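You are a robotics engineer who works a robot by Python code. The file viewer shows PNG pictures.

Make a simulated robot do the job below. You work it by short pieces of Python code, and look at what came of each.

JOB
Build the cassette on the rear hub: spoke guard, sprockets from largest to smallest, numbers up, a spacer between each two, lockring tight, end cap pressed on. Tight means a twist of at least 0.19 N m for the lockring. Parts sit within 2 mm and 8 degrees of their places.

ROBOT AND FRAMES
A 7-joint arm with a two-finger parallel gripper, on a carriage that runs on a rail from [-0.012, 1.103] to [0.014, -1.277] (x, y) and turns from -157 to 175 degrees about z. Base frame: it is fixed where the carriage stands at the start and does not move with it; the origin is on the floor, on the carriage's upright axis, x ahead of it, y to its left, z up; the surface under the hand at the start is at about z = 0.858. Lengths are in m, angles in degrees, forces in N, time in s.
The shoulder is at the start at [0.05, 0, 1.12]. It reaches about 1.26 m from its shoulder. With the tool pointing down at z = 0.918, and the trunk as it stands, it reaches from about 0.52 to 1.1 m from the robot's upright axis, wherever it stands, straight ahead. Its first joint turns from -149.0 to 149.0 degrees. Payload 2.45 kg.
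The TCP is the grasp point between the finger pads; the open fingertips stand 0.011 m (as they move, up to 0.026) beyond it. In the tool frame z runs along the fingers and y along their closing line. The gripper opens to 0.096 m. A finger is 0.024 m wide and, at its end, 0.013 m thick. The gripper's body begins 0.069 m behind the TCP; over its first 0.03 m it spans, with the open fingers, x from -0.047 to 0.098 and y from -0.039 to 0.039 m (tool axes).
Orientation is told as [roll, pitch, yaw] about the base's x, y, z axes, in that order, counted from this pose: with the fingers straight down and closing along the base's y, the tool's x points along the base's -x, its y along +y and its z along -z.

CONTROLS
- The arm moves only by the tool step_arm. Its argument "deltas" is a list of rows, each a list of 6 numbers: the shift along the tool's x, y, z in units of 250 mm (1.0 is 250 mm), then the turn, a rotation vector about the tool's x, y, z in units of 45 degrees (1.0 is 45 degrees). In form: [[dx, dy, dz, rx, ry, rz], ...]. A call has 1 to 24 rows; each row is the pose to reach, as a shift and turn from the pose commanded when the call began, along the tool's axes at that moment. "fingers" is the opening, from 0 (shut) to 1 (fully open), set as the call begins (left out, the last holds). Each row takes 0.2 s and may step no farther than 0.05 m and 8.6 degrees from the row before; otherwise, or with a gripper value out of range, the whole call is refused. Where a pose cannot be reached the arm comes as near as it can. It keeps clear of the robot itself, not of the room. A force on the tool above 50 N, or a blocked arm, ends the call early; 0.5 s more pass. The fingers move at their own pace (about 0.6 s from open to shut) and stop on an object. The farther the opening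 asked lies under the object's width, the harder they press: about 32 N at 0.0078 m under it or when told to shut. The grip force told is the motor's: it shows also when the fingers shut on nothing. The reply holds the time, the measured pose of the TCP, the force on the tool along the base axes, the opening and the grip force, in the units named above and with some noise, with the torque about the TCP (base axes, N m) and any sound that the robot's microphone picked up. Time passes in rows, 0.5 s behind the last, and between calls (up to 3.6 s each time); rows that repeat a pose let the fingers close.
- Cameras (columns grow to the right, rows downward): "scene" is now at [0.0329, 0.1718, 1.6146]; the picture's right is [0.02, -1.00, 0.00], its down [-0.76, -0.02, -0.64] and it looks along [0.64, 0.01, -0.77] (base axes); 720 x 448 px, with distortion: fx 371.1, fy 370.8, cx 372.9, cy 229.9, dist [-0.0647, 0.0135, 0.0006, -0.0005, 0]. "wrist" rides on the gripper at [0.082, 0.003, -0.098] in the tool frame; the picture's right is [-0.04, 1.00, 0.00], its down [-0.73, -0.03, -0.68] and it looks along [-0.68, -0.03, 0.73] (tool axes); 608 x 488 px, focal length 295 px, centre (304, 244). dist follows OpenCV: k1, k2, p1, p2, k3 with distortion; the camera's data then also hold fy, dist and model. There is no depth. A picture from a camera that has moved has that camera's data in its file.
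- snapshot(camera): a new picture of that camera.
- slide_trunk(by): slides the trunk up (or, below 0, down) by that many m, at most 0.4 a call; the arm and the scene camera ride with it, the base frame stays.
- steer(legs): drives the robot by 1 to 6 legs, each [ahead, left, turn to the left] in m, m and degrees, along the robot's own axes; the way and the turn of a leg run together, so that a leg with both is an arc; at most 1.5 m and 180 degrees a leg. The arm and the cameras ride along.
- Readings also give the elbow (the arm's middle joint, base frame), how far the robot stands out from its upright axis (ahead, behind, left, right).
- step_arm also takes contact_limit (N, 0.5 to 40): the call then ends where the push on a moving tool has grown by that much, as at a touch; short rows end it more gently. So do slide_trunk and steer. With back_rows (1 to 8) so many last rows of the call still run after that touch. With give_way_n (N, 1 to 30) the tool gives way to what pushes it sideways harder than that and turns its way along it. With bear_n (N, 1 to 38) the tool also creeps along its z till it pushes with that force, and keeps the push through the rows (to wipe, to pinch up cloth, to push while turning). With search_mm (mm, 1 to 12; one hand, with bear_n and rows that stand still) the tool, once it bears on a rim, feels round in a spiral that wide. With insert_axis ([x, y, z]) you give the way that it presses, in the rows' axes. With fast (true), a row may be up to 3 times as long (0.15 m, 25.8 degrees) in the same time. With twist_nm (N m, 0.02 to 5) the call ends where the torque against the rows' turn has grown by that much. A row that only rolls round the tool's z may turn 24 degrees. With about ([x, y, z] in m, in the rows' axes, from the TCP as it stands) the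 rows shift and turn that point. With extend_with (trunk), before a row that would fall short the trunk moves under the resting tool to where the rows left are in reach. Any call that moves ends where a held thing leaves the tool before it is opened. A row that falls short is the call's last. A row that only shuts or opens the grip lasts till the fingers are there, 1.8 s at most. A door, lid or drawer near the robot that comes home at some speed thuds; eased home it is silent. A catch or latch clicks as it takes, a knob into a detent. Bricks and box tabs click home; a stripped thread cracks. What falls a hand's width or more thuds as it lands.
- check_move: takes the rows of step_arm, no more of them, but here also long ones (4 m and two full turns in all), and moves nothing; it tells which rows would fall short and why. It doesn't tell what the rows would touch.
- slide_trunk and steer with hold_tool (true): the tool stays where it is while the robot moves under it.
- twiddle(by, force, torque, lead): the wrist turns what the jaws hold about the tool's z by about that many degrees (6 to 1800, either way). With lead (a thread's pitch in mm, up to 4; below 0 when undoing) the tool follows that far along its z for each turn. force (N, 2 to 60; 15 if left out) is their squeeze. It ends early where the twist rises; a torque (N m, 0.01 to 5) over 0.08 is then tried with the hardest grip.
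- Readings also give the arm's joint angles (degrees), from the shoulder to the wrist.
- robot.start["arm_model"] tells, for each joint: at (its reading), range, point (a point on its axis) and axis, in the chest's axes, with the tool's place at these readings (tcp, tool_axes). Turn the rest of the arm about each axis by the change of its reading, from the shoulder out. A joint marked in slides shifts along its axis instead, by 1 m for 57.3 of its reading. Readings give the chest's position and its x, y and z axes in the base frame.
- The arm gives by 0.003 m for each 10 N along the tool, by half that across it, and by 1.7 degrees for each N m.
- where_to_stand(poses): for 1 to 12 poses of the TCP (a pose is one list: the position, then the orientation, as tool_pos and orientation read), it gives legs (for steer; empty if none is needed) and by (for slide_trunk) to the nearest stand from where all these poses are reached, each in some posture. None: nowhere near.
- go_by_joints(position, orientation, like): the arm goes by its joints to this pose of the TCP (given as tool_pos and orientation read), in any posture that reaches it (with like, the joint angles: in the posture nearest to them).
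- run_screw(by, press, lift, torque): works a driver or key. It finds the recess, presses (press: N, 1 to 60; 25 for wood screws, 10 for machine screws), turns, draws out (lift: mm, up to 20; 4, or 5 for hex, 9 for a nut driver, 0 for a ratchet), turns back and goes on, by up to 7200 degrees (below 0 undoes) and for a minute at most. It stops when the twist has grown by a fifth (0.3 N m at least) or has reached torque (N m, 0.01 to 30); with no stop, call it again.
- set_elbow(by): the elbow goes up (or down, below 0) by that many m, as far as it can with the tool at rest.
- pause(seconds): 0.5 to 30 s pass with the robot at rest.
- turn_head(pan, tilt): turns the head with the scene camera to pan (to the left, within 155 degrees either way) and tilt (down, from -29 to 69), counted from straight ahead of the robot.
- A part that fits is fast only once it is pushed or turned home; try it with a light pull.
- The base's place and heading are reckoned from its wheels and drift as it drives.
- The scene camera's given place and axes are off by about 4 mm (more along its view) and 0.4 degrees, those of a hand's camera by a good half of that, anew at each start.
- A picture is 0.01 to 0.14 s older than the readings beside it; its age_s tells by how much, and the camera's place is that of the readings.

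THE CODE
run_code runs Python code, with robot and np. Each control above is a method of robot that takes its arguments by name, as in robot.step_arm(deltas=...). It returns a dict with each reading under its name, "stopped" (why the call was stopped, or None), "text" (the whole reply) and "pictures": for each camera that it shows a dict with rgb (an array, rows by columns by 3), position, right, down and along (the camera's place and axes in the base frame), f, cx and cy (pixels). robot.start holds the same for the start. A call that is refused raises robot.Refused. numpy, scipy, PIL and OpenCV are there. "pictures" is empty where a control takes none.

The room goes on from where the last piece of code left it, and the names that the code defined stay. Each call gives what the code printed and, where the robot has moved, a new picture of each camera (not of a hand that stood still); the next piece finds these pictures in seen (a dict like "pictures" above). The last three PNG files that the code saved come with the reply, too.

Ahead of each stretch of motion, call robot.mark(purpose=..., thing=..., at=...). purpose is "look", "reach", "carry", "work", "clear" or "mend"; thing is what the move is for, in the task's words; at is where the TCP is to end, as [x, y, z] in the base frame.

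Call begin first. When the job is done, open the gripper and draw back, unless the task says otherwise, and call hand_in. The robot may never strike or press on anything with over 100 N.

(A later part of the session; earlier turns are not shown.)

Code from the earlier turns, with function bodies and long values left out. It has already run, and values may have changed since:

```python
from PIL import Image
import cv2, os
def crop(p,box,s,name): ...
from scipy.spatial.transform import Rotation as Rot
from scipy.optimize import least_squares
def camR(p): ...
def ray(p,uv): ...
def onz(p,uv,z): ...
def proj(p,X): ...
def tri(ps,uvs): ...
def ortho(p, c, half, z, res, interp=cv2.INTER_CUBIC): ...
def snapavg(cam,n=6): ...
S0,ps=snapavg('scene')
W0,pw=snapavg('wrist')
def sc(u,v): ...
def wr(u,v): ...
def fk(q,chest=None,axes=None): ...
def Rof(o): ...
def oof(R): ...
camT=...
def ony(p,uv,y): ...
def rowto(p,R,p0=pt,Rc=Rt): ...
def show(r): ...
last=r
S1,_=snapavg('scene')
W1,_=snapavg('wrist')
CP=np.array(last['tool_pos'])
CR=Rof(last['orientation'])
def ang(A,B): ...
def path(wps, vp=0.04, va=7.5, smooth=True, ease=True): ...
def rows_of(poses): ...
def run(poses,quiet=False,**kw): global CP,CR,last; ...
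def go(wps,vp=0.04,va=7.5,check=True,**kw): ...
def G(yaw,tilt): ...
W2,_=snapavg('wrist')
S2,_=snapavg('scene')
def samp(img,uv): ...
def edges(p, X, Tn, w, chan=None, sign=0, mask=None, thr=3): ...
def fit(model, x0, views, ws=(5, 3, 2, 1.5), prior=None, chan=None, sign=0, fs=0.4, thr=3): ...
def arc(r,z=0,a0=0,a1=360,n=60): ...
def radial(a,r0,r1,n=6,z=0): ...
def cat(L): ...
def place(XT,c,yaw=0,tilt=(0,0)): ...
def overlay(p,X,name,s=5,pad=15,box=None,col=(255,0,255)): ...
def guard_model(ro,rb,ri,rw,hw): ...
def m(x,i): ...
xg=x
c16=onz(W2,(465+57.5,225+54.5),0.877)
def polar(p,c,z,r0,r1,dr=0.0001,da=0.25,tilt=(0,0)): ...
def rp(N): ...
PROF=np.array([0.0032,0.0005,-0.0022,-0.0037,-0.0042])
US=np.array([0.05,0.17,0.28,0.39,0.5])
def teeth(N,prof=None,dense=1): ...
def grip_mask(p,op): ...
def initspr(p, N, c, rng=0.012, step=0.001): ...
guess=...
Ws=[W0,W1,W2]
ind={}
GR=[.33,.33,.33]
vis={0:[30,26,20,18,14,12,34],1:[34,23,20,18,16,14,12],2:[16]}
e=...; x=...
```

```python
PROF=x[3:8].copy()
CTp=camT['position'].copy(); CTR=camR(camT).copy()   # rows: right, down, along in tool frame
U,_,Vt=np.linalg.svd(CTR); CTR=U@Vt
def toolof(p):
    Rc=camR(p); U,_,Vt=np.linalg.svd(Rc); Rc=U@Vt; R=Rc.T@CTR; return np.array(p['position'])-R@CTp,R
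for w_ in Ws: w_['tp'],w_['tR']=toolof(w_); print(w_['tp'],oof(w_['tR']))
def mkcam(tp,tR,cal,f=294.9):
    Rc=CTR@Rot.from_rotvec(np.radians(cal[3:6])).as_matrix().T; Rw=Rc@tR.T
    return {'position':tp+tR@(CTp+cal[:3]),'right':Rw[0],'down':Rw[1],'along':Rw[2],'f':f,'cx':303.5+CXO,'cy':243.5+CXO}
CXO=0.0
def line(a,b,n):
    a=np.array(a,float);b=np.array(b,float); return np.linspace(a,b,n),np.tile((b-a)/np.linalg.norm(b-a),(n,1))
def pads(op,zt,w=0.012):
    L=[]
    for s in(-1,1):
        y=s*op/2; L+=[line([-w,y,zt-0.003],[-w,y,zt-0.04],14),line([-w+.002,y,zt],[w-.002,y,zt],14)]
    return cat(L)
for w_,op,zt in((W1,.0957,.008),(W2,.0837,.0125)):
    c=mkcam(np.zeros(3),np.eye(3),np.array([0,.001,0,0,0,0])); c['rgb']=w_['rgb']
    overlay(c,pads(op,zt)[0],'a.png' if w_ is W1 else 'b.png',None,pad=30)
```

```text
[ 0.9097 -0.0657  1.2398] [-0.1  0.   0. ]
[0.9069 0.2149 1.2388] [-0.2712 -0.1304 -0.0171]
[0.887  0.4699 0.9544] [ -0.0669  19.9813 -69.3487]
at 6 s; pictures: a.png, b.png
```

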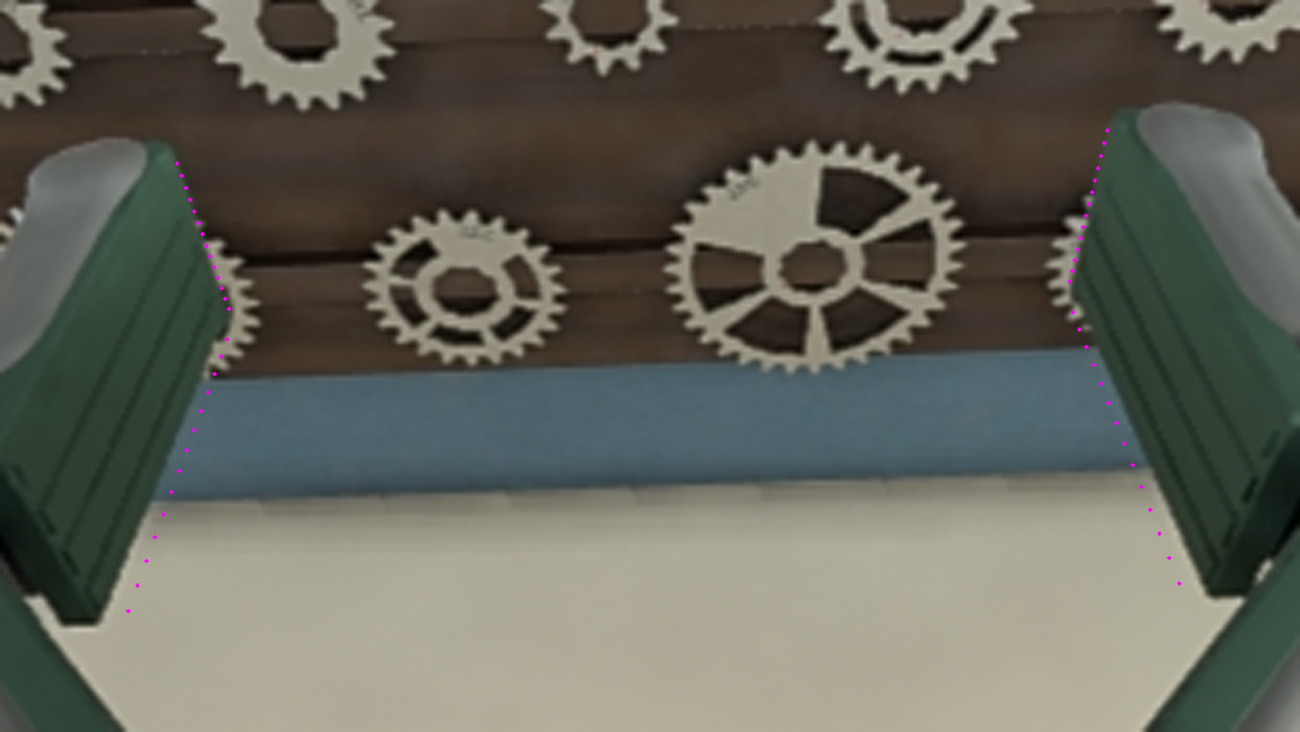

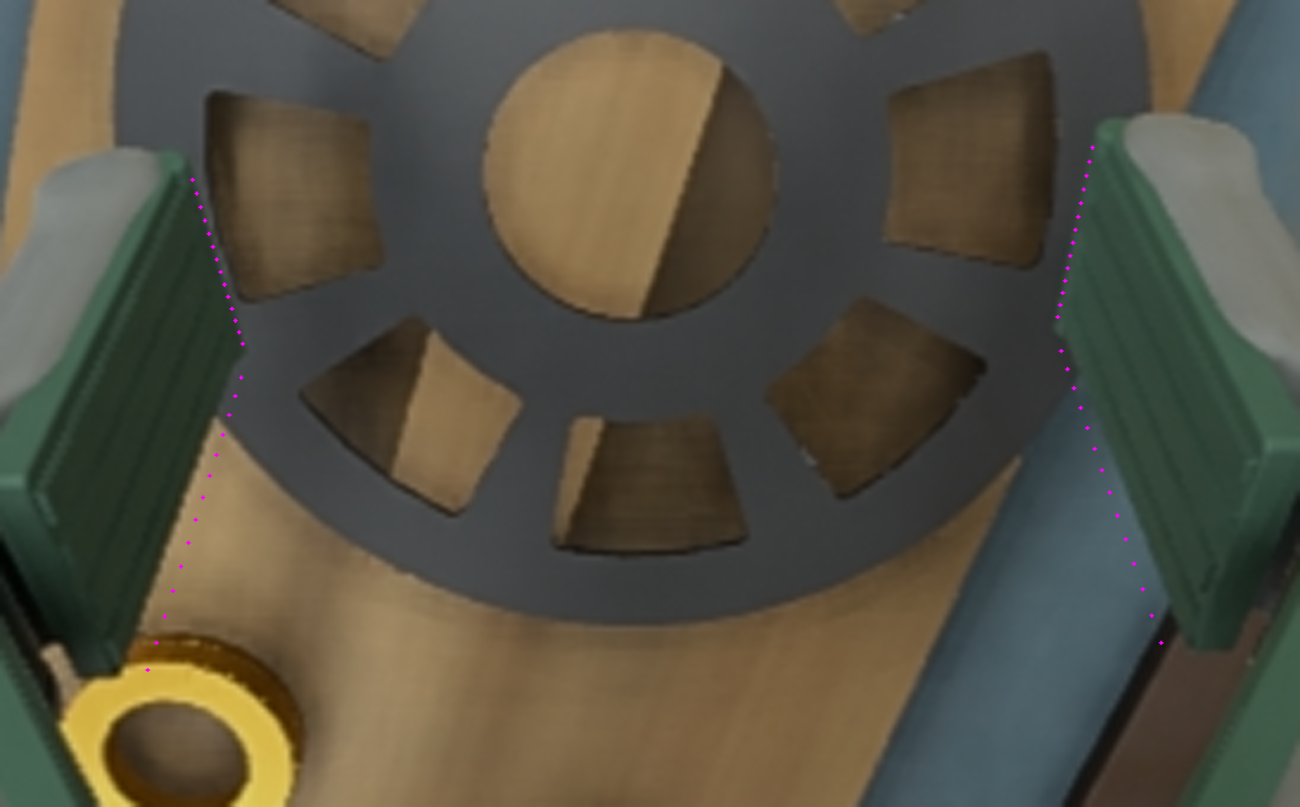

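```python
def rel(p,r):
    R=Rof(r['orientation']); return R.T@(p['position']-np.array(r['tool_pos'])), np.degrees(Rot.from_matrix((camR(p)@R).T@CTR).as_rotvec())
print(last['pictures']['wrist']['position'],W2['position'],rel(last['pictures']['wrist'],last),rel(W2,last))
print(seen['wrist']['position'] if 'wrist' in seen else None)
for k in range(4):
    q=robot.snapshot(camera='wrist')['pictures']['wrist']; print(q['position'],q['along'],q['age_s'])
print(W0['along'],W1['along'],W0['right'],W1['right'],W0['position'],W1['position'])
print(S0['position'],S1['position'],S2['position'],S0['along'],S1['along'],S2['along'])
```

```text
Traceback (most recent call last):
  File "code13", line 4, in <module>
    print(last['pictures']['wrist']['position'],W2['position'],rel(last['pictures']['wrist'],last),rel(W2,last))
          ~~~~~~~~~~~~~~~~^^^^^^^^^
KeyError: 'wrist'
at 6 s; pictures: none, as the robot has not moved
```

```python
print(W2['position'],rel(W2,last))
for k in range(4):
    q=robot.snapshot(camera='wrist')['pictures']['wrist']; print(q['position'],q['along'],q['age_s'])
print(W0['along'],W1['along'],W0['right'],W1['right'],W0['position'],W1['position'])
print(S0['position'],S1['position'],S2['position'],S0['along'],S1['along'],S2['along'])
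print(last['text'])
```

```text
[0.8743 0.5104 1.0749] (array([ 0.0832,  0.0045, -0.0999]), array([ 0.2844,  0.0814, -0.0481]))
[0.8743 0.5104 1.0749] [ 0.1109 -0.3697 -0.9225] 0.103
[0.8743 0.5104 1.0749] [ 0.1109 -0.3697 -0.9225] 0.103
[0.8743 0.5104 1.0749] [ 0.1109 -0.3697 -0.9225] 0.103
[0.8743 0.5104 1.0749] [ 0.1109 -0.3697 -0.9225] 0.103
[ 0.6771 -0.027  -0.7354] [ 0.6788 -0.0294 -0.7338] [0.0405 0.9992 0.0006] [ 0.0408  0.9992 -0.0023] [ 0.8287 -0.0633  1.3386] [0.8257 0.2176 1.3374]
[0.0329 0.1718 1.6146] [0.0299 0.4525 1.6146] [0.0298 0.453  1.6146] [ 0.6438  0.0148 -0.765 ] [ 0.6437  0.0144 -0.7651] [ 0.6438  0.0144 -0.7651]
clock: 5.5
tool_pos: [0.886, 0.4676, 0.9526]
orientation: [0.2, 19.9, -69.4]
wrist_force: [-0.5, 0.1, 0.2]
moment: [0.01, 0.01, 0.0]
opening: 0.0837
grip_force: 0.0
joint angles: [-7.8, 92.4, 10.5, 13.2, 19.6, -96.6, 78.6]
elbow: [0.8099, 0.3841, 1.1517]
joints allow a turn about the tool's z of: [90.0, -250.0]
trunk travel left (down, up): [-0.625, 0.085]
robot x, y, heading: [-0.0022, 0.2814, 0.0]
stands out: [0.961, 0.267, 1.033, 1.77]
chest position: [-0.0031, 0.2813, 1.1208]
chest axes: [[1.0, -0.0007, 0.0], [0.0007, 1.0, 0.0], [0.0, 0.0, 1.0]]
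head pan, tilt: [1.3, 49.9]
at 6 s; pictures: none, as the robot has not moved
```

```python
def pads(op,zt,w=0.012,toe=0.03):
    L=[]
    for s in(-1,1):
        y=s*op/2; L+=[line([-w,y+s*toe*.003,zt-0.003],[-w,y+s*toe*.04,zt-0.04],14),line([-w+.002,y,zt],[w-.002,y,zt],14)]
    return cat(L)
Ns=[34,30,26,23,20,18,16,14,12]
x0={'cal':np.array([0.001,0.001,0,0,0,0.]),'f':np.array([0.]),'base0':np.zeros(3),'z':np.array([0.877]),'g':xg[:9].copy(),'bias':np.array([0.]),'prof':PROF.copy(),'pad':np.array([.008,.0125,.012,.03,0])}
for i in range(3): x0['v%d'%i]=np.zeros(6)
for N in Ns:
    k=(1,N) if (1,N) in ind else (0,N); x0['s%d'%N]=ind[k].copy()+[0,0.005,0]
keys=list(x0); sl={};o=0
for k in keys: sl[k]=slice(o,o+len(x0[k])); o+=len(x0[k])
xv=np.concatenate([x0[k] for k in keys])
def camv(x,i):
    v=x[sl['v%d'%i]]; tp=Ws[i]['tp']+v[:3]; tR=Rot.from_rotvec(np.radians(v[3:])).as_matrix()@Ws[i]['tR']
    if i==0:
        b=x[sl['base0']]; Rz=Rot.from_euler('z',b[2],degrees=True).as_matrix(); tp=Rz@tp+[b[0],b[1],0]; tR=Rz@tR
    return mkcam(tp,tR,x[sl['cal']],294.9+x[sl['f']][0])
items=[(i,N) for i in vis for N in vis[i]]+[(1,'g'),(2,'g'),(1,'p'),(2,'p')]
def item(x,i,N):
    if N=='g': g=x[sl['g']]; return (camv(x,i),)+place(guard_model(*g[4:9]),g[:3],g[3])
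    if N=='p':
        q=x[sl['pad']]; return (mkcam(np.zeros(3),np.eye(3),x[sl['cal']],294.9+x[sl['f']][0]),)+pads([0,.0957,.0837][i]+q[4],q[i-1],q[2],q[3])
    s=x[sl['s%d'%N]]; return (camv(x,i),)+place(teeth(N,x[sl['prof']]),np.r_[s[:2],x[sl['z']]],s[2])
obs=[]
for i,N in items:
    if N=='g':
        X,T=place(guard_model(*xg[4:9]),xg[:3]+(np.r_[xg[9:11],0] if i==1 else 0),xg[3]); obs.append(edges(Ws[i],X,T,1.5,mask=Ws[i]['mask']))
    elif N=='p':
        c,X,T=item(xv,i,N); c['rgb']=Ws[i]['rgb']; obs.append(edges(c,X,T,3))
    else:
        s=ind[i,N].copy(); 
        k=(1,N) if (1,N) in ind else (0,N); s[2]+=round((ind[k][2]-s[2])/(360/N))*360/N
        X,T=place(teeth(N),np.r_[s[:2],0.877],s[2]); obs.append(edges(Ws[i],X,T,1.5,GR,1,Ws[i]['mask']))
def res(x):
    o=[]
    for (i,N),(e,n,ok) in zip(items,obs):
        c,X,T=item(x,i,N); d=((proj(c,X)-e)*n).sum(1)[ok]
        if N not in('g','p'): d=d+x[sl['bias']]
        d=d/0.4; o.append(np.sign(d)*np.sqrt(np.log1p(d*d)))
    o.append((x[sl['cal']]-[.001,.0008,.0008,0,0,0])/np.array([.002]*3+[.3]*3)); o.append(x[sl['f']]/0.5); o.append(x[sl['base0']]/[.002,.004,.2])
    for i in range(3): o.append(x[sl['v%d'%i]]/np.array([.0007]*3+[.12]*3))
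    o.append((x[sl['pad']][2:]-[.012,.03,0])/[.0005,.03,.001]); o.append((x[sl['prof']]-PROF)/.0003)
    return np.concatenate(o)
s=least_squares(res,xv,x_scale='jac',max_nfev=40); xv=s.x
sd=np.sqrt(np.diag(np.linalg.inv(s.jac.T@s.jac)))
for k in keys: print(k,xv[sl[k]],'+-',sd[sl[k]])
```

```text
cal [-0.0005  0.0005 -0.0001 -0.1235 -0.0836 -0.1709] +- [0.0007 0.0002 0.0018 0.0592 0.083  0.0838]
f [0.4062] +- [0.4003]
base0 [0.0004 0.0021 0.0253] +- [0.001  0.002  0.1092]
z [0.8738] +- [0.002]
g [ 0.8863  0.4633  0.874  21.3874  0.0747  0.0213  0.0379  0.0616 15.6628] +- [0.0007 0.0007 0.002  0.1116 0.0002 0.0001 0.0001 0.0001 0.0396]
bias [-0.3684] +- [0.0322]
prof [ 0.0037 -0.0001 -0.0032 -0.0035 -0.0041] +- [0.0002 0.0002 0.0002 0.0002 0.0002]
pad [0.0091 0.0142 0.0121 0.0268 0.0011] +- [0.0018 0.0018 0.0005 0.003  0.0006]
v0 [ 0.      0.0001 -0.0004 -0.0356 -0.0906 -0.0225] +- [0.0007 0.0007 0.0005 0.0663 0.0811 0.1005]
v1 [-0.0001  0.0002  0.0007  0.1611  0.0286 -0.0194] +- [0.0006 0.0006 0.0005 0.0688 0.079  0.0796]
v2 [ 0.     -0.0003 -0.0003  0.0561  0.0279  0.0332] +- [0.0006 0.0006 0.0006 0.0896 0.0845 0.0865]
s34 [1.21   0.287  3.7957] +- [0.0009 0.0008 0.1198]
s30 [ 1.2135 -0.0515 10.5534] +- [0.0012 0.0011 0.1357]
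s26 [ 1.2083  0.4565 11.3823] +- [0.0009 0.0009 0.1518]
s23 [ 1.219   0.1161 12.1239] +- [0.001  0.0009 0.1653]
s20 [ 1.07    0.3254 10.5478] +- [0.0007 0.0007 0.1341]
s18 [ 1.0727  0.0665 10.5818] +- [0.0009 0.0008 0.1434]
s16 [1.0687 0.4549 9.3377] +- [0.0007 0.0008 0.1359]
s14 [ 1.074  -0.063  17.0137] +- [0.0011 0.001  0.1783]
s12 [ 1.0714  0.196  20.5878] +- [0.0008 0.0007 0.206 ]
at 6 s; pictures: none, as the robot has not moved
```

```python
CAL=xv[sl['cal']].copy(); FF=294.9+xv[sl['f']][0]*0.5
SP={N:xv[sl['s%d'%N]].copy() for N in Ns}; GUARD=xv[sl['g']].copy(); ZS=float(xv[sl['z']][0])
def ztip(op): return 0.0242+np.sqrt(0.0523**2-(op/2-0.011)**2)-0.0523
VIEWS=[]
def padmask(op):
    c=mkcam(np.zeros(3),np.eye(3),CAL,FF); m_=np.zeros((488,608),np.uint8); m_[360:]=1; zt=ztip(op)
    for s in(-1,1):
        y=op/2
        for B in ([[x,s*yy,z] for x in(-.012,.0125) for yy,z in((y,zt),(y+.014,zt),(y+.001,zt-.046),(y+.017,zt-.046))],
                  [[x,s*yy,z] for x in(-.015,.016) for yy,z in((y+.004,zt-.04),(y+.024,zt-.04),(y+.024,zt-.058),(.018,-.07),(.037,-.075))]):
            cv2.fillConvexPoly(m_,cv2.convexHull(proj(c,np.array(B)).astype(np.int32)),1)
    return cv2.dilate(m_,np.ones((5,5)))>0
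def look(n=5):
    p,_=snapavg('wrist',n); tp,tR=toolof(p)
    v=mkcam(CP,CR,CAL,FF); v.update(rgb=p['rgb'],op=last['opening'],CP=CP.copy(),CR=CR.copy(),tp=tp,tR=tR,rp=np.array(last['tool_pos']),rR=Rof(last['orientation']),base=last['chest position'],mask=padmask(last['opening']))
    VIEWS.append(v); return v
def corner_tcp(c,R,op,off,depth):
    # pad's lowest corner 'depth' under c, and 'off' from the diameter on the side away from the pad's tip edge
    sx=-1 if R[2,0]>0 else 1
    h=R[:,0]*sx; h=np.array([h[0],h[1],0]); h/=np.linalg.norm(h)
    return np.array(c)+h*off-[0,0,depth]-R@np.array([sx*0.012,0,ztip(op)])
GM=guard_model(0.0747,0.0213,0.0379,0.0616,15.66)
def fitpart(v,XT,c,yaw,tilt=(0,0),free_tilt=True,ws=(5,3,2,1.5),**kw):
    pr=(lambda x:(x[4:6]-tilt)/(20 if free_tilt else 0.02))
    return fit(lambda x,_:(v,)+place(XT,x[:3],x[3],x[4:6]),np.r_[c,yaw,tilt],[v],ws=ws,prior=pr,**kw)
v=look(); x,e,n=fitpart(v,GM,GUARD[:3]-[.002,.003,.002],GUARD[3]); print(x,e,n)
Rg=G(x[3]-90,28); gp=corner_tcp(x[:3],Rg,0.076,0.0038,0.007); print(gp)
r=go([(gp+[0,0,0.011],Rg)],vp=0.025)
v=look(); x,e,n=fitpart(v,GM,x[:3],x[3]); print(x,e,n); xg2=x
im=overlay(v,np.vstack([place(GM,x[:3],x[3],x[4:6])[0],pads(v['op'],ztip(v['op']))[0]@CR.T+CP]),'a.png',None)
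```

```text
[ 0.8842  0.4603  0.8734 21.1701 -0.1362 -0.1277] 0.15235572479920692 [332]
[0.8845 0.4594 0.8868]
{'stopped': None, 'clock': 6.9, 'tool_pos': [0.8851, 0.46, 0.8984], 'orientation': [-0.2, 28.1, -69.0], 'wrist_force': [-0.1, 0.9, 0.4], 'moment': [-0.01, -0.02, -0.01], 'opening': 0.0837, 'grip_force': 0.0, 'joint angles': [-5.5, 87.9, 10.8, 13.3, 27.1, -95.5, 75.3], 'robot x, y, heading': [-0.0022, 0.2814, 0.0], 'chest position': [-0.0032, 0.2813, 1.1208]}
{"joints allow a turn about the tool's z of": [90.0, -240.0]}
  meas-cmd mm [0.5592 0.6383 0.6407] deg [ 0.0298  0.2007 -0.0761]
[ 0.8844  0.4604  0.873  21.4321 -0.0887 -0.1012] 0.17885030128219265 [302]
at 7 s; pictures: scene, wrist, a.png
```

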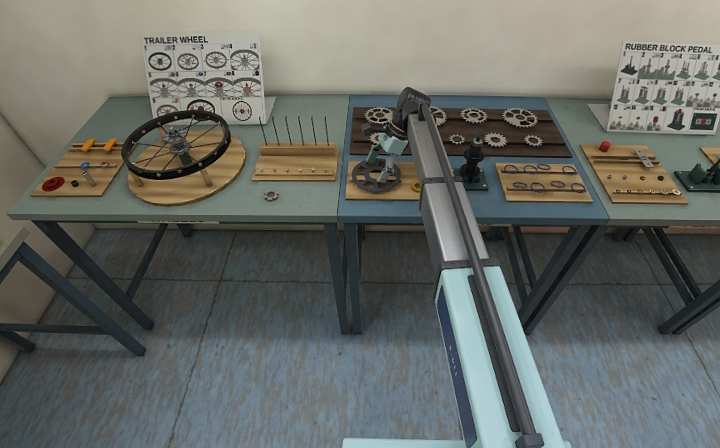

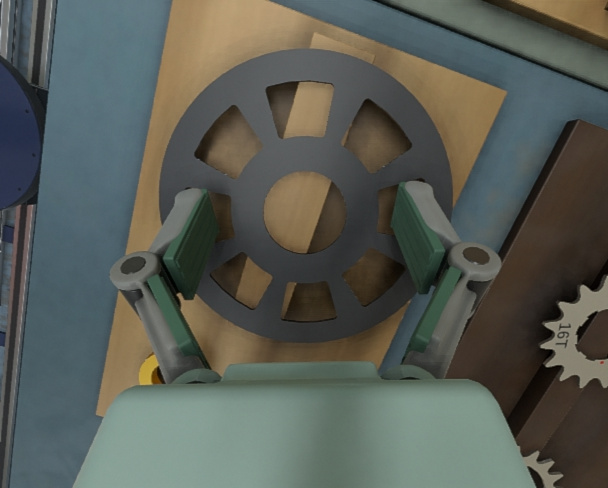

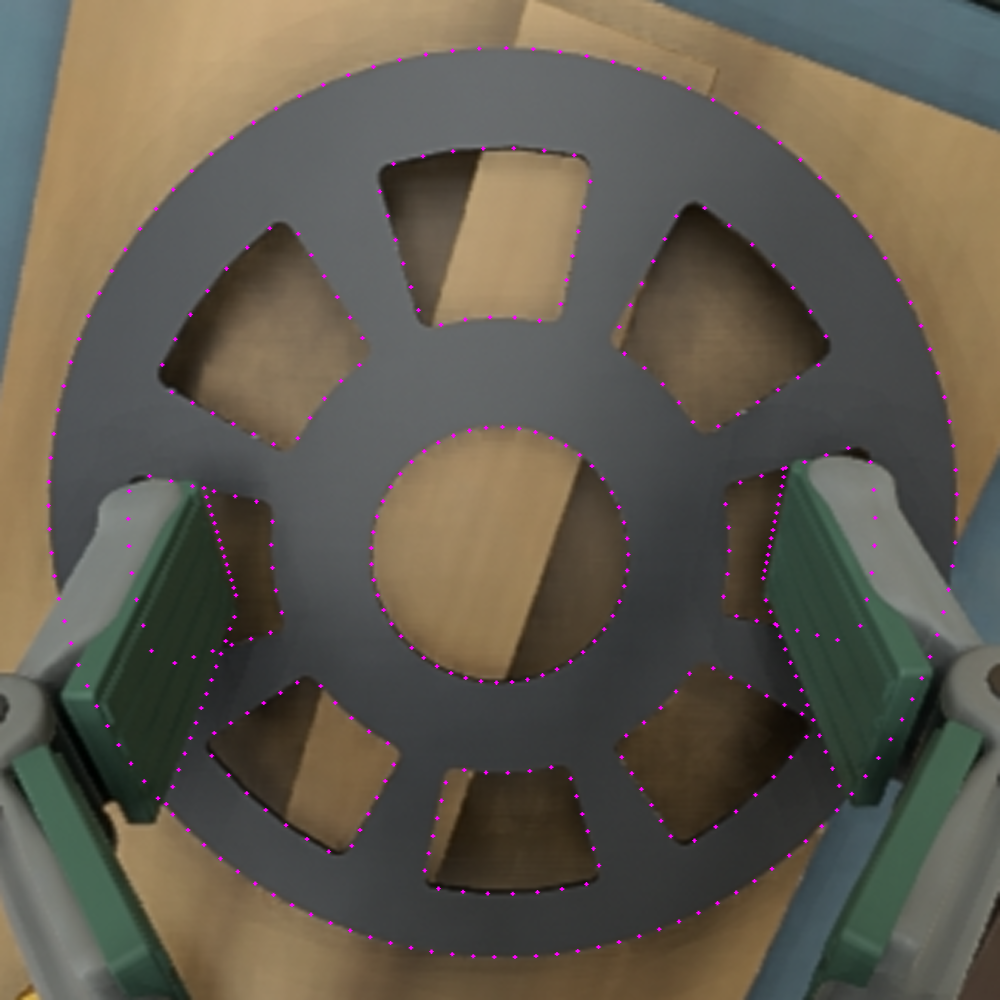

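```python
gp=corner_tcp(xg2[:3],Rg,0.076,0.0038,0.007)
r=go([(gp,Rg)],vp=0.004,contact_limit=2.5)
v=look(); x,e,n=fitpart(v,GM,xg2[:3],xg2[3]); print(x,e,n)
crop(v,(140,120,470,310),4.2,'a.png')
```

```text
{'stopped': "stopped in row 4: the force on the tool changed by as much as was asked; the commanded pose now lies on the row's line, as far along as the tool got", 'clock': 8.3, 'tool_pos': [0.8867, 0.4608, 0.8905], 'orientation': [-0.2, 28.1, -69.0], 'wrist_force': [0.7, -0.6, 0.8], 'moment': [-0.01, 0.03, -0.02], 'opening': 0.0837, 'grip_force': 0.4, 'joint angles': [-5.5, 87.6, 10.8, 13.3, 27.1, -95.1, 75.1], 'robot x, y, heading': [-0.0022, 0.2814, 0.0], 'chest position': [-0.0032, 0.2813, 1.1207]}
{"joints allow a turn about the tool's z of": [90.0, -240.0], 'stopped in row 4': "the force on the tool changed by as much as was asked; the commanded pose now lies on the row's line, as far along as the tool got"}
  meas-cmd mm [1.8767 1.395  4.1192] deg [ 0.0298  0.2007 -0.0761]
[ 0.8865  0.4624  0.8718 21.4176 -0.1571  0.0876] 0.18372542186433144 [298]
at 8 s; pictures: scene, wrist, a.png
```

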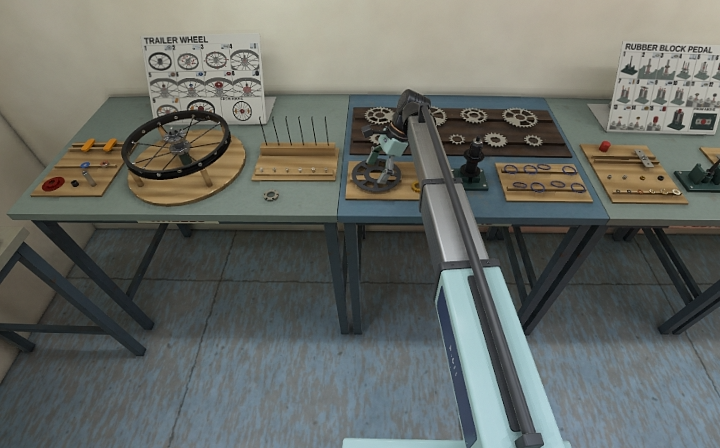

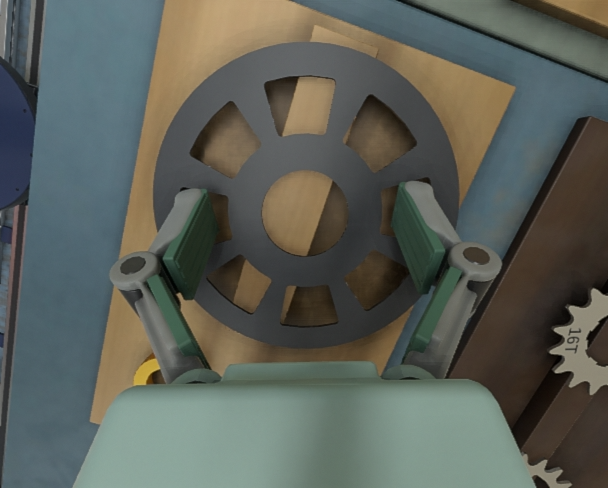

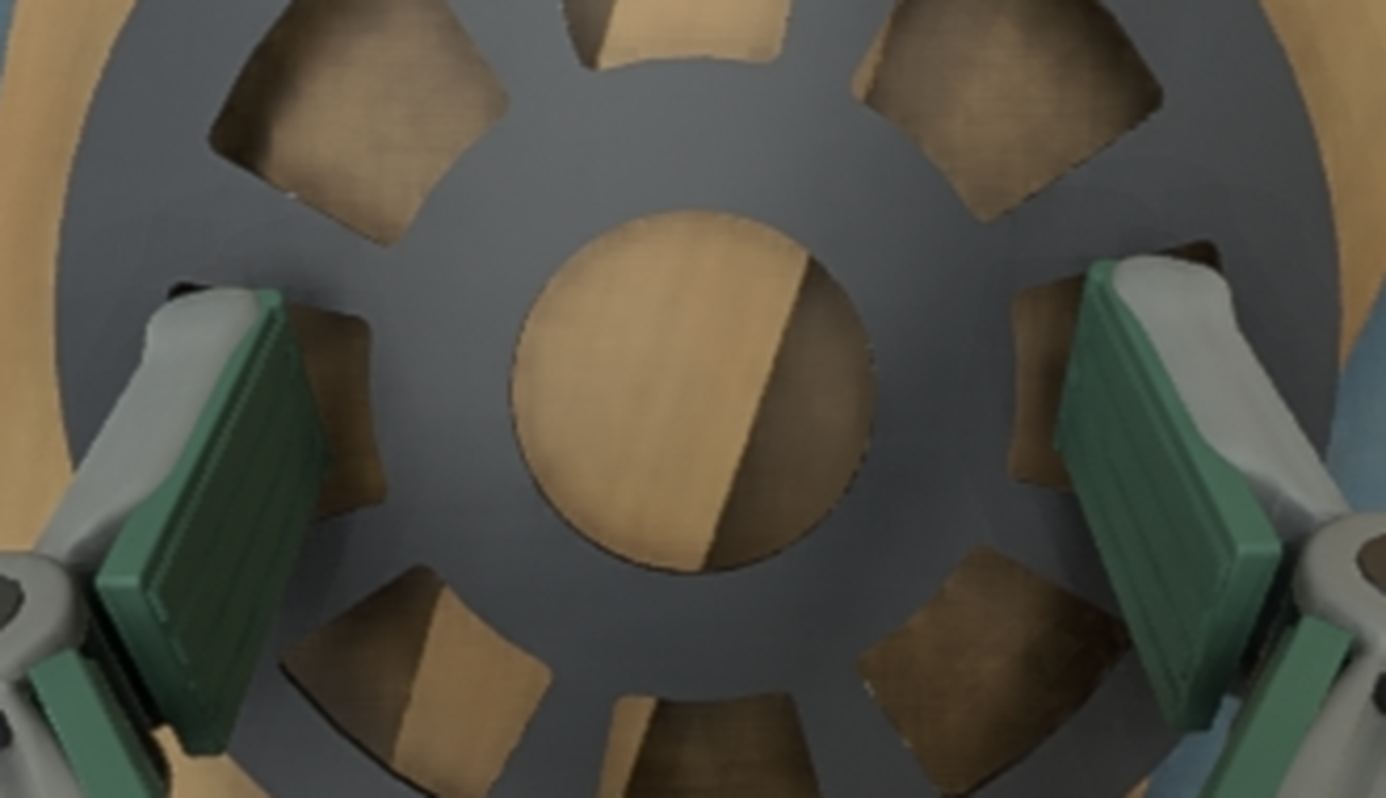

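```python
print(CP,gp)
CP=np.array([gp[0],gp[1],0.8730+0.0187])
r=go([(gp+[0,0,0.0005],Rg)],vp=0.0015,contact_limit=5)
print(r['text'])
CR=Rg; CP=np.r_[gp[:2],CP[2]]
v=look(); x,e,n=fitpart(v,GM,xg2[:3],xg2[3]); print(x,e,n,'tcp above top',CP[2]-x[2])
```

```text
[0.8867 0.4608 0.8905] [0.8848 0.4594 0.8864]
{'stopped': "stopped in row 5: the force on the tool changed by as much as was asked; the commanded pose now lies on the row's line, as far along as the tool got", 'clock': 9.8, 'tool_pos': [0.8865, 0.4607, 0.8904], 'orientation': [-0.2, 28.1, -69.0], 'wrist_force': [0.6, -1.3, 1.3], 'moment': [0.04, 0.01, 0.02], 'opening': 0.0837, 'grip_force': 0.7, 'joint angles': [-5.5, 87.6, 10.8, 13.3, 27.1, -95.1, 75.1], 'robot x, y, heading': [-0.0022, 0.2814, 0.0], 'chest position': [-0.0033, 0.2812, 1.1207]}
{"joints allow a turn about the tool's z of": [90.0, -240.0], 'stopped in row 5': "the force on the tool changed by as much as was asked; the commanded pose now lies on the row's line, as far along as the tool got"}
  meas-cmd mm [1.6767 1.295  3.5192] deg [ 0.0298  0.2007 -0.0761]
clock: 9.8
tool_pos: [0.8865, 0.4607, 0.8904]
orientation: [-0.2, 28.1, -69.0]
wrist_force: [0.6, -1.3, 1.3]
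moment: [0.04, 0.01, 0.02]
opening: 0.0837
grip_force: 0.7
joint angles: [-5.5, 87.6, 10.8, 13.3, 27.1, -95.1, 75.1]
elbow: [0.8234, 0.3511, 1.0883]
joints allow a turn about the tool's z of: [90.0, -240.0]
trunk travel left (down, up): [-0.625, 0.085]
robot x, y, heading: [-0.0022, 0.2814, 0.0]
stands out: [0.971, 0.267, 1.033, 1.77]
chest position: [-0.0033, 0.2812, 1.1207]
chest axes: [[1.0, -0.0007, 0.0001], [0.0007, 1.0, 0.0], [-0.0001, 0.0, 1.0]]
head pan, tilt: [1.3, 49.9]
stopped in row 5: the force on the tool changed by as much as was asked; the commanded pose now lies on the row's line, as far along as the tool got
[ 0.8848  0.461   0.8718 21.4548 -0.236  -0.0655] 0.1697548401622925 [297] tcp above top 0.018622821314587368
at 10 s; pictures: scene, wrist
```

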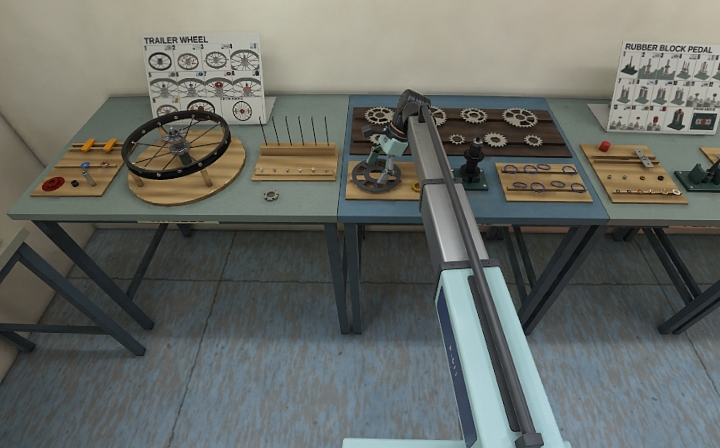

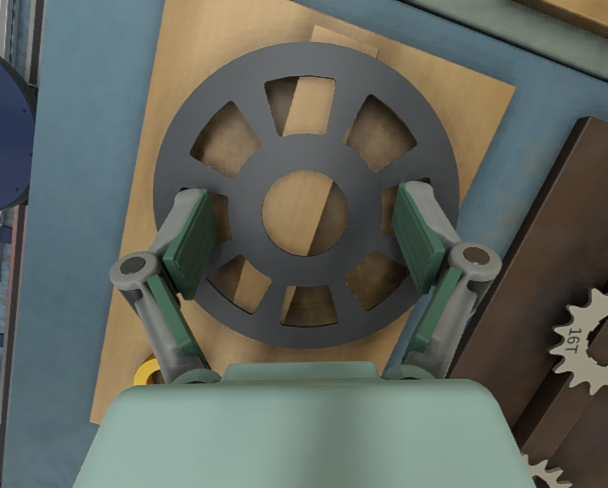

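```python
def fixed(i):
    c=camv(xv,i); c['rgb']=Ws[i]['rgb']; c['mask']=Ws[i]['mask']; return c
F0,F1,F2=[fixed(i) for i in range(3)]
def refit_cam(v,XT,c,yaw):
    # camera pose such that a known level part lies at c,yaw
    x,e,n=fitpart(v,XT,v['_x'][:3],v['_x'][3],ws=(3,2,1.5))
    Rm=Rot.from_rotvec(np.radians([x[4],x[5],0])).as_matrix()@Rot.from_euler('z',x[3],degrees=True).as_matrix()
    D=Rot.from_euler('z',yaw,degrees=True).as_matrix()@Rm.T
    q=dict(v); q['position']=np.array(c)+D@(v['position']-x[:3])
    for k in('right','down','along'): q[k]=D@v[k]
    return q
v['_x']=x; F3=refit_cam(v,GM,GUARD[:3],GUARD[3])
ims=[ortho(c,(0.89,0.41),(0.12,0.16),0.860,0.0004) for c in(F1,F2,F3)]
ims.append(ortho(S2,(0.89,0.41),(0.12,0.16),0.860,0.0004))
Image.fromarray(np.vstack([np.hstack(ims[:2]),np.hstack(ims[2:])])).save('a.png')
ims=[ortho(c,(1.14,0.44),(0.16,0.13),0.860,0.0005) for c in(F0,F1,F2)]
Image.fromarray(np.hstack(ims)).save('b.png')
crop(F2,(440,100,608,330),5,'c.png')
```

```text
at 10 s; pictures: a.png, b.png, c.png
```

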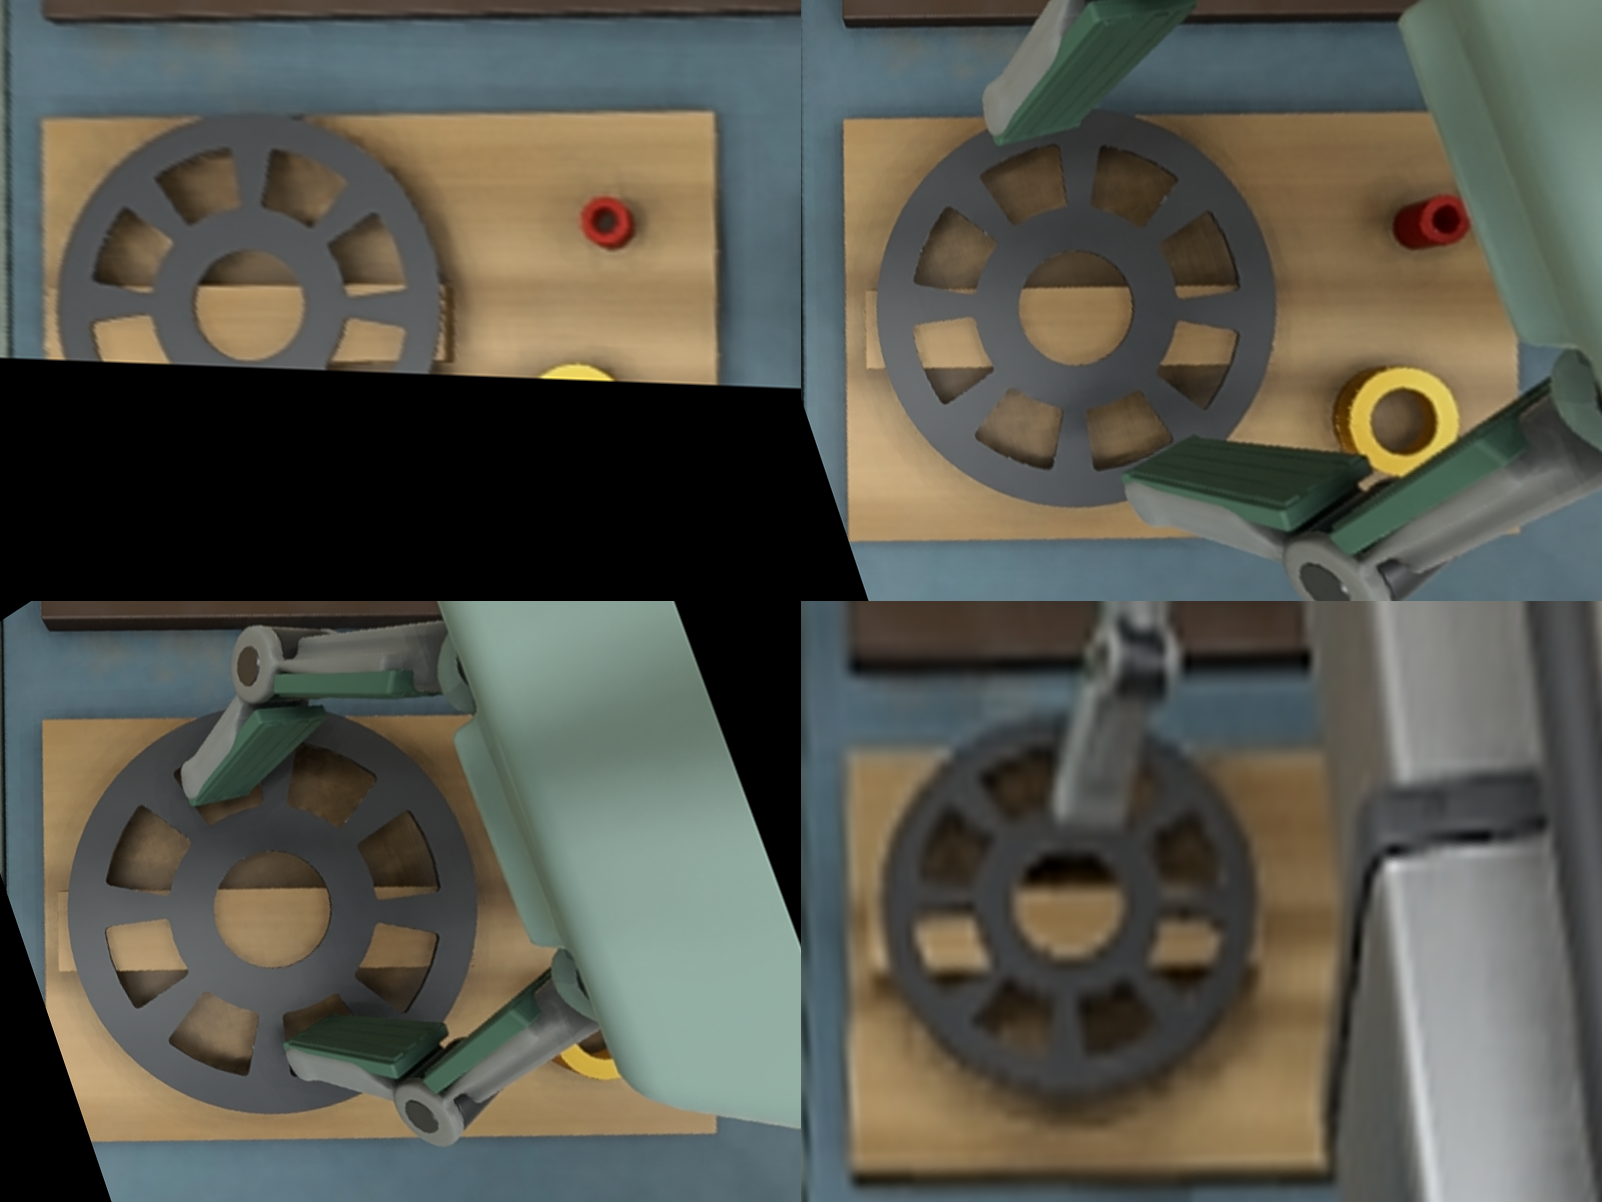

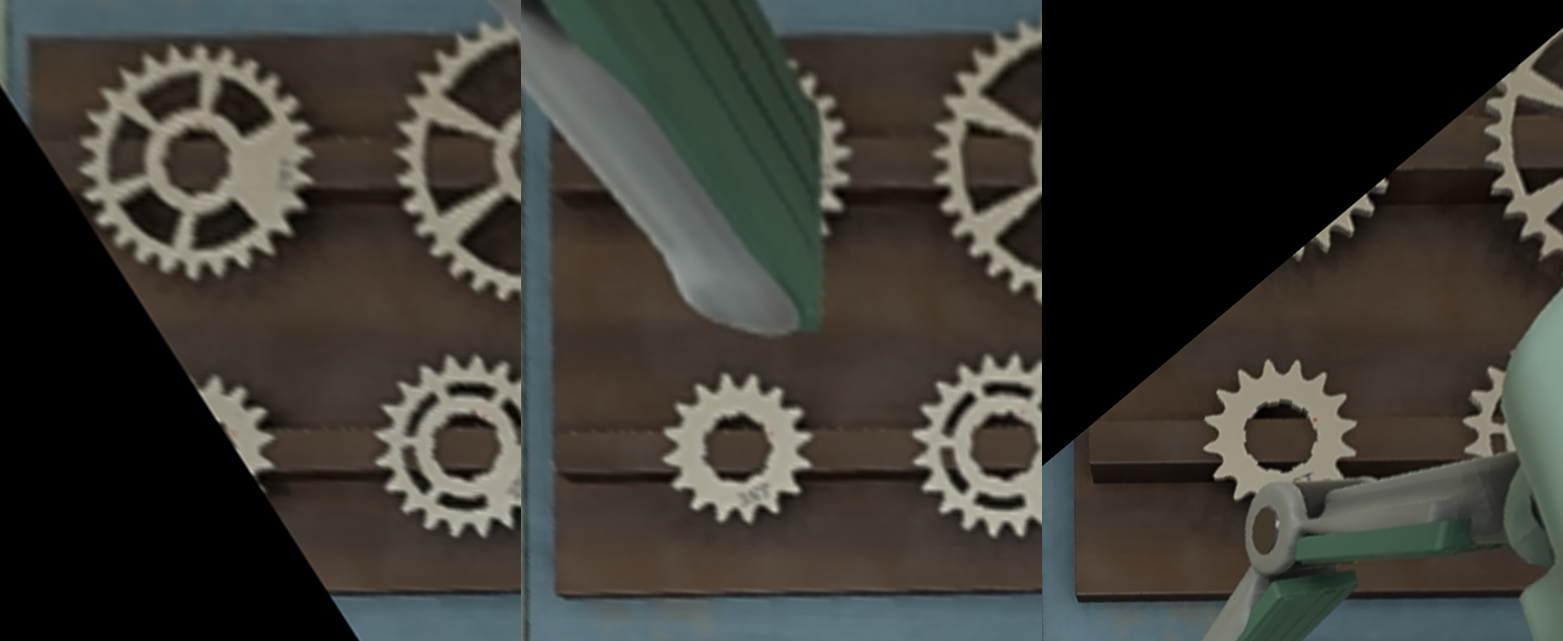

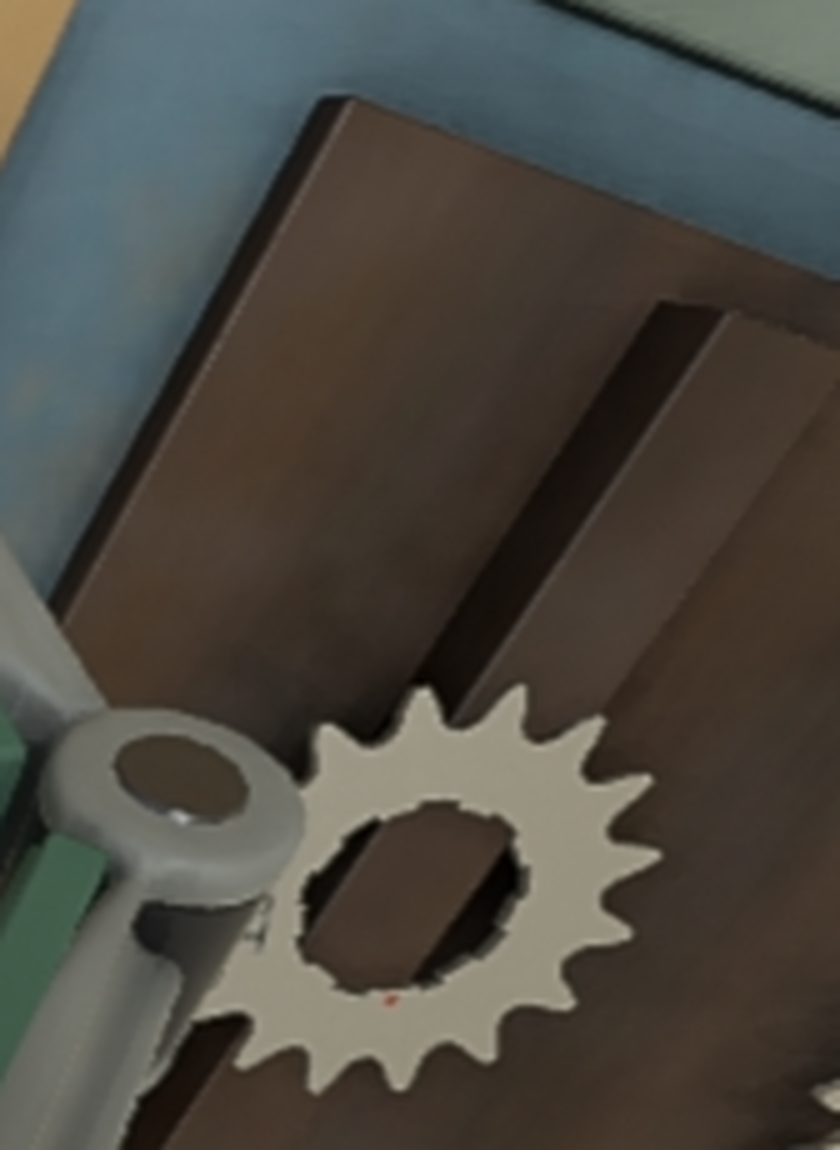

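```python
cT=mkcam(np.zeros(3),np.eye(3),CAL,FF)
def onx(p,uv,x):
    d=ray(p,uv)[0]; o=p['position']; return o+d*(x-o[0])/d[0]
for nm,uv in [('cap',(618,475)),('knuckle outer',(750,520)),('knuckle inner',(468,480)),('kn bottom',(545,412)),('kn top',(660,600)),('tip back',(355,130)),('back mid',(440,280)),('back near knuckle',(525,410)),('link outer',(595,690)),('link outer2',(385,1040))]:
    print(nm,[onx(cT,(380+uv[0]/5-.5,170+uv[1]/5-.5),xx)*1000 for xx in(0.010,0.015)])
c=dict(cT); c['rgb']=W0['rgb']
# side view of the finger on the plane x=0.012
ys=np.arange(0.0,0.085,0.0001); zs=np.arange(-0.085,0.02,0.0001); Y,Z=np.meshgrid(ys,zs)
uv=proj(c,np.c_[np.full(Y.size,0.012),Y.ravel(),Z.ravel()]).reshape(*Y.shape,2).astype(np.float32)
im=cv2.remap(W0['rgb'],uv[...,0],uv[...,1],cv2.INTER_CUBIC)
im[::100,:]=(255,255,0); im[:,::100]=(255,255,0); Image.fromarray(im).save('a.png')
# analytic IK
def ik(p,R,base,sg=-1):
    W=np.array(p)-R[:,2]*0.2166-np.array(base)-[0.05,0,0]
    az=np.arctan2(W[1],W[0]); el=np.arctan2(W[2],np.hypot(W[0],W[1])); L=np.linalg.norm(W)
    A=Rot.from_euler('ZY',[az,-el]).as_matrix(); d=A.T@R[:,2]
    j6=sg*np.degrees(np.arccos(np.clip(d[0],-1,1))); j5=np.degrees(np.arctan2(-sg*d[1],sg*d[2]))
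    q=[-np.degrees(az),90+np.degrees(el),8,8,j5,j6,0]; R_=fk(q)[1]; M=R_.T@R
    q[6]=np.degrees(np.arctan2(M[1,0],M[0,0])); q[2]=L; return np.array([q[0],q[1],L,q[4],q[5],q[6]])
print(ik(last['tool_pos'],Rof(last['orientation']),last['chest position']),last['joint angles'])
def H(a,phi,side=-1,roll=0):
    a_,f=np.radians([a,phi]); z=np.array([np.cos(f)*np.cos(a_),np.cos(f)*np.sin(a_),-np.sin(f)]); x=side*np.array([-np.sin(a_),np.cos(a_),0])
    return np.c_[x,np.cross(z,x),z]@Rot.from_euler('z',roll,degrees=True).as_matrix()
B=last['chest position']
for p,R in [((0.79,0.463,0.885),H(0,14)),((0.79,0.463,0.885),H(-10,14)),((0.81,0.225,1.03),H(-30,0)),((0.81,0.225,0.95),H(-30,0)),((1.125,0.287,0.89),H(0,22)),((0.81,0.21,1.03),H(-20,0))]:
    print(p,ik(p,R,B))
```

```text
cap [array([ 10.    ,  63.5063, -35.2169]), array([ 15.    ,  59.1958, -39.7361])]
knuckle outer [array([ 10.    ,  69.4841, -39.2188]), array([ 15.    ,  64.7496, -43.4541])]
knuckle inner [array([ 10.    ,  54.1117, -35.2764]), array([ 15.    ,  50.4675, -39.7914])]
kn bottom [array([ 10.    ,  61.6024, -29.4418]), array([ 15.    ,  57.4269, -34.3706])]
kn top [array([ 10.    ,  61.0385, -45.0956]), array([ 15.    ,  56.903 , -48.9142])]
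tip back [array([10.    , 61.4006,  3.9185]), array([15.    , 57.2395, -3.3764])]
back mid [array([ 10.    ,  60.3836, -15.6097]), array([ 15.    ,  56.2946, -21.5196])]
back near knuckle [array([ 10.    ,  60.4051, -29.201 ]), array([ 15.    ,  56.3145, -34.1469])]
link outer [array([ 10.    ,  54.3707, -51.1557]), array([ 15.    ,  50.7081, -54.5444])]
link outer2 [array([ 10.    ,  35.6955, -69.9389]), array([ 15.    ,  33.3575, -71.9954])]
[ -5.5048  87.4506   0.882   27.0518 -95.1539  75.0902] [-5.5, 87.6, 10.8, 13.3, 27.1, -95.1, 75.1]
(0.79, 0.463, 0.885) [-18.8295  71.9743   0.5924 -99.8075 -18.5306  15.0575]
(0.79, 0.463, 0.885) [-22.1472  72.4347   0.6074 -91.9181 -31.1032  10.8932]
(0.81, 0.225, 1.03) [  -5.1709   81.0829    0.5851 -102.4058  -36.142    15.2449]
(0.81, 0.225, 0.95) [  -5.1709   73.5485    0.6027 -111.8951  -38.3744   27.1496]
(1.125, 0.287, 0.89) [ -0.3787  80.3274   0.8901  -1.6442 -12.3328 -88.2425]
(0.81, 0.21, 1.03) [  -0.2949   80.7963    0.5671 -113.3887  -22.2039   25.0478]
at 10 s; pictures: a.png
```

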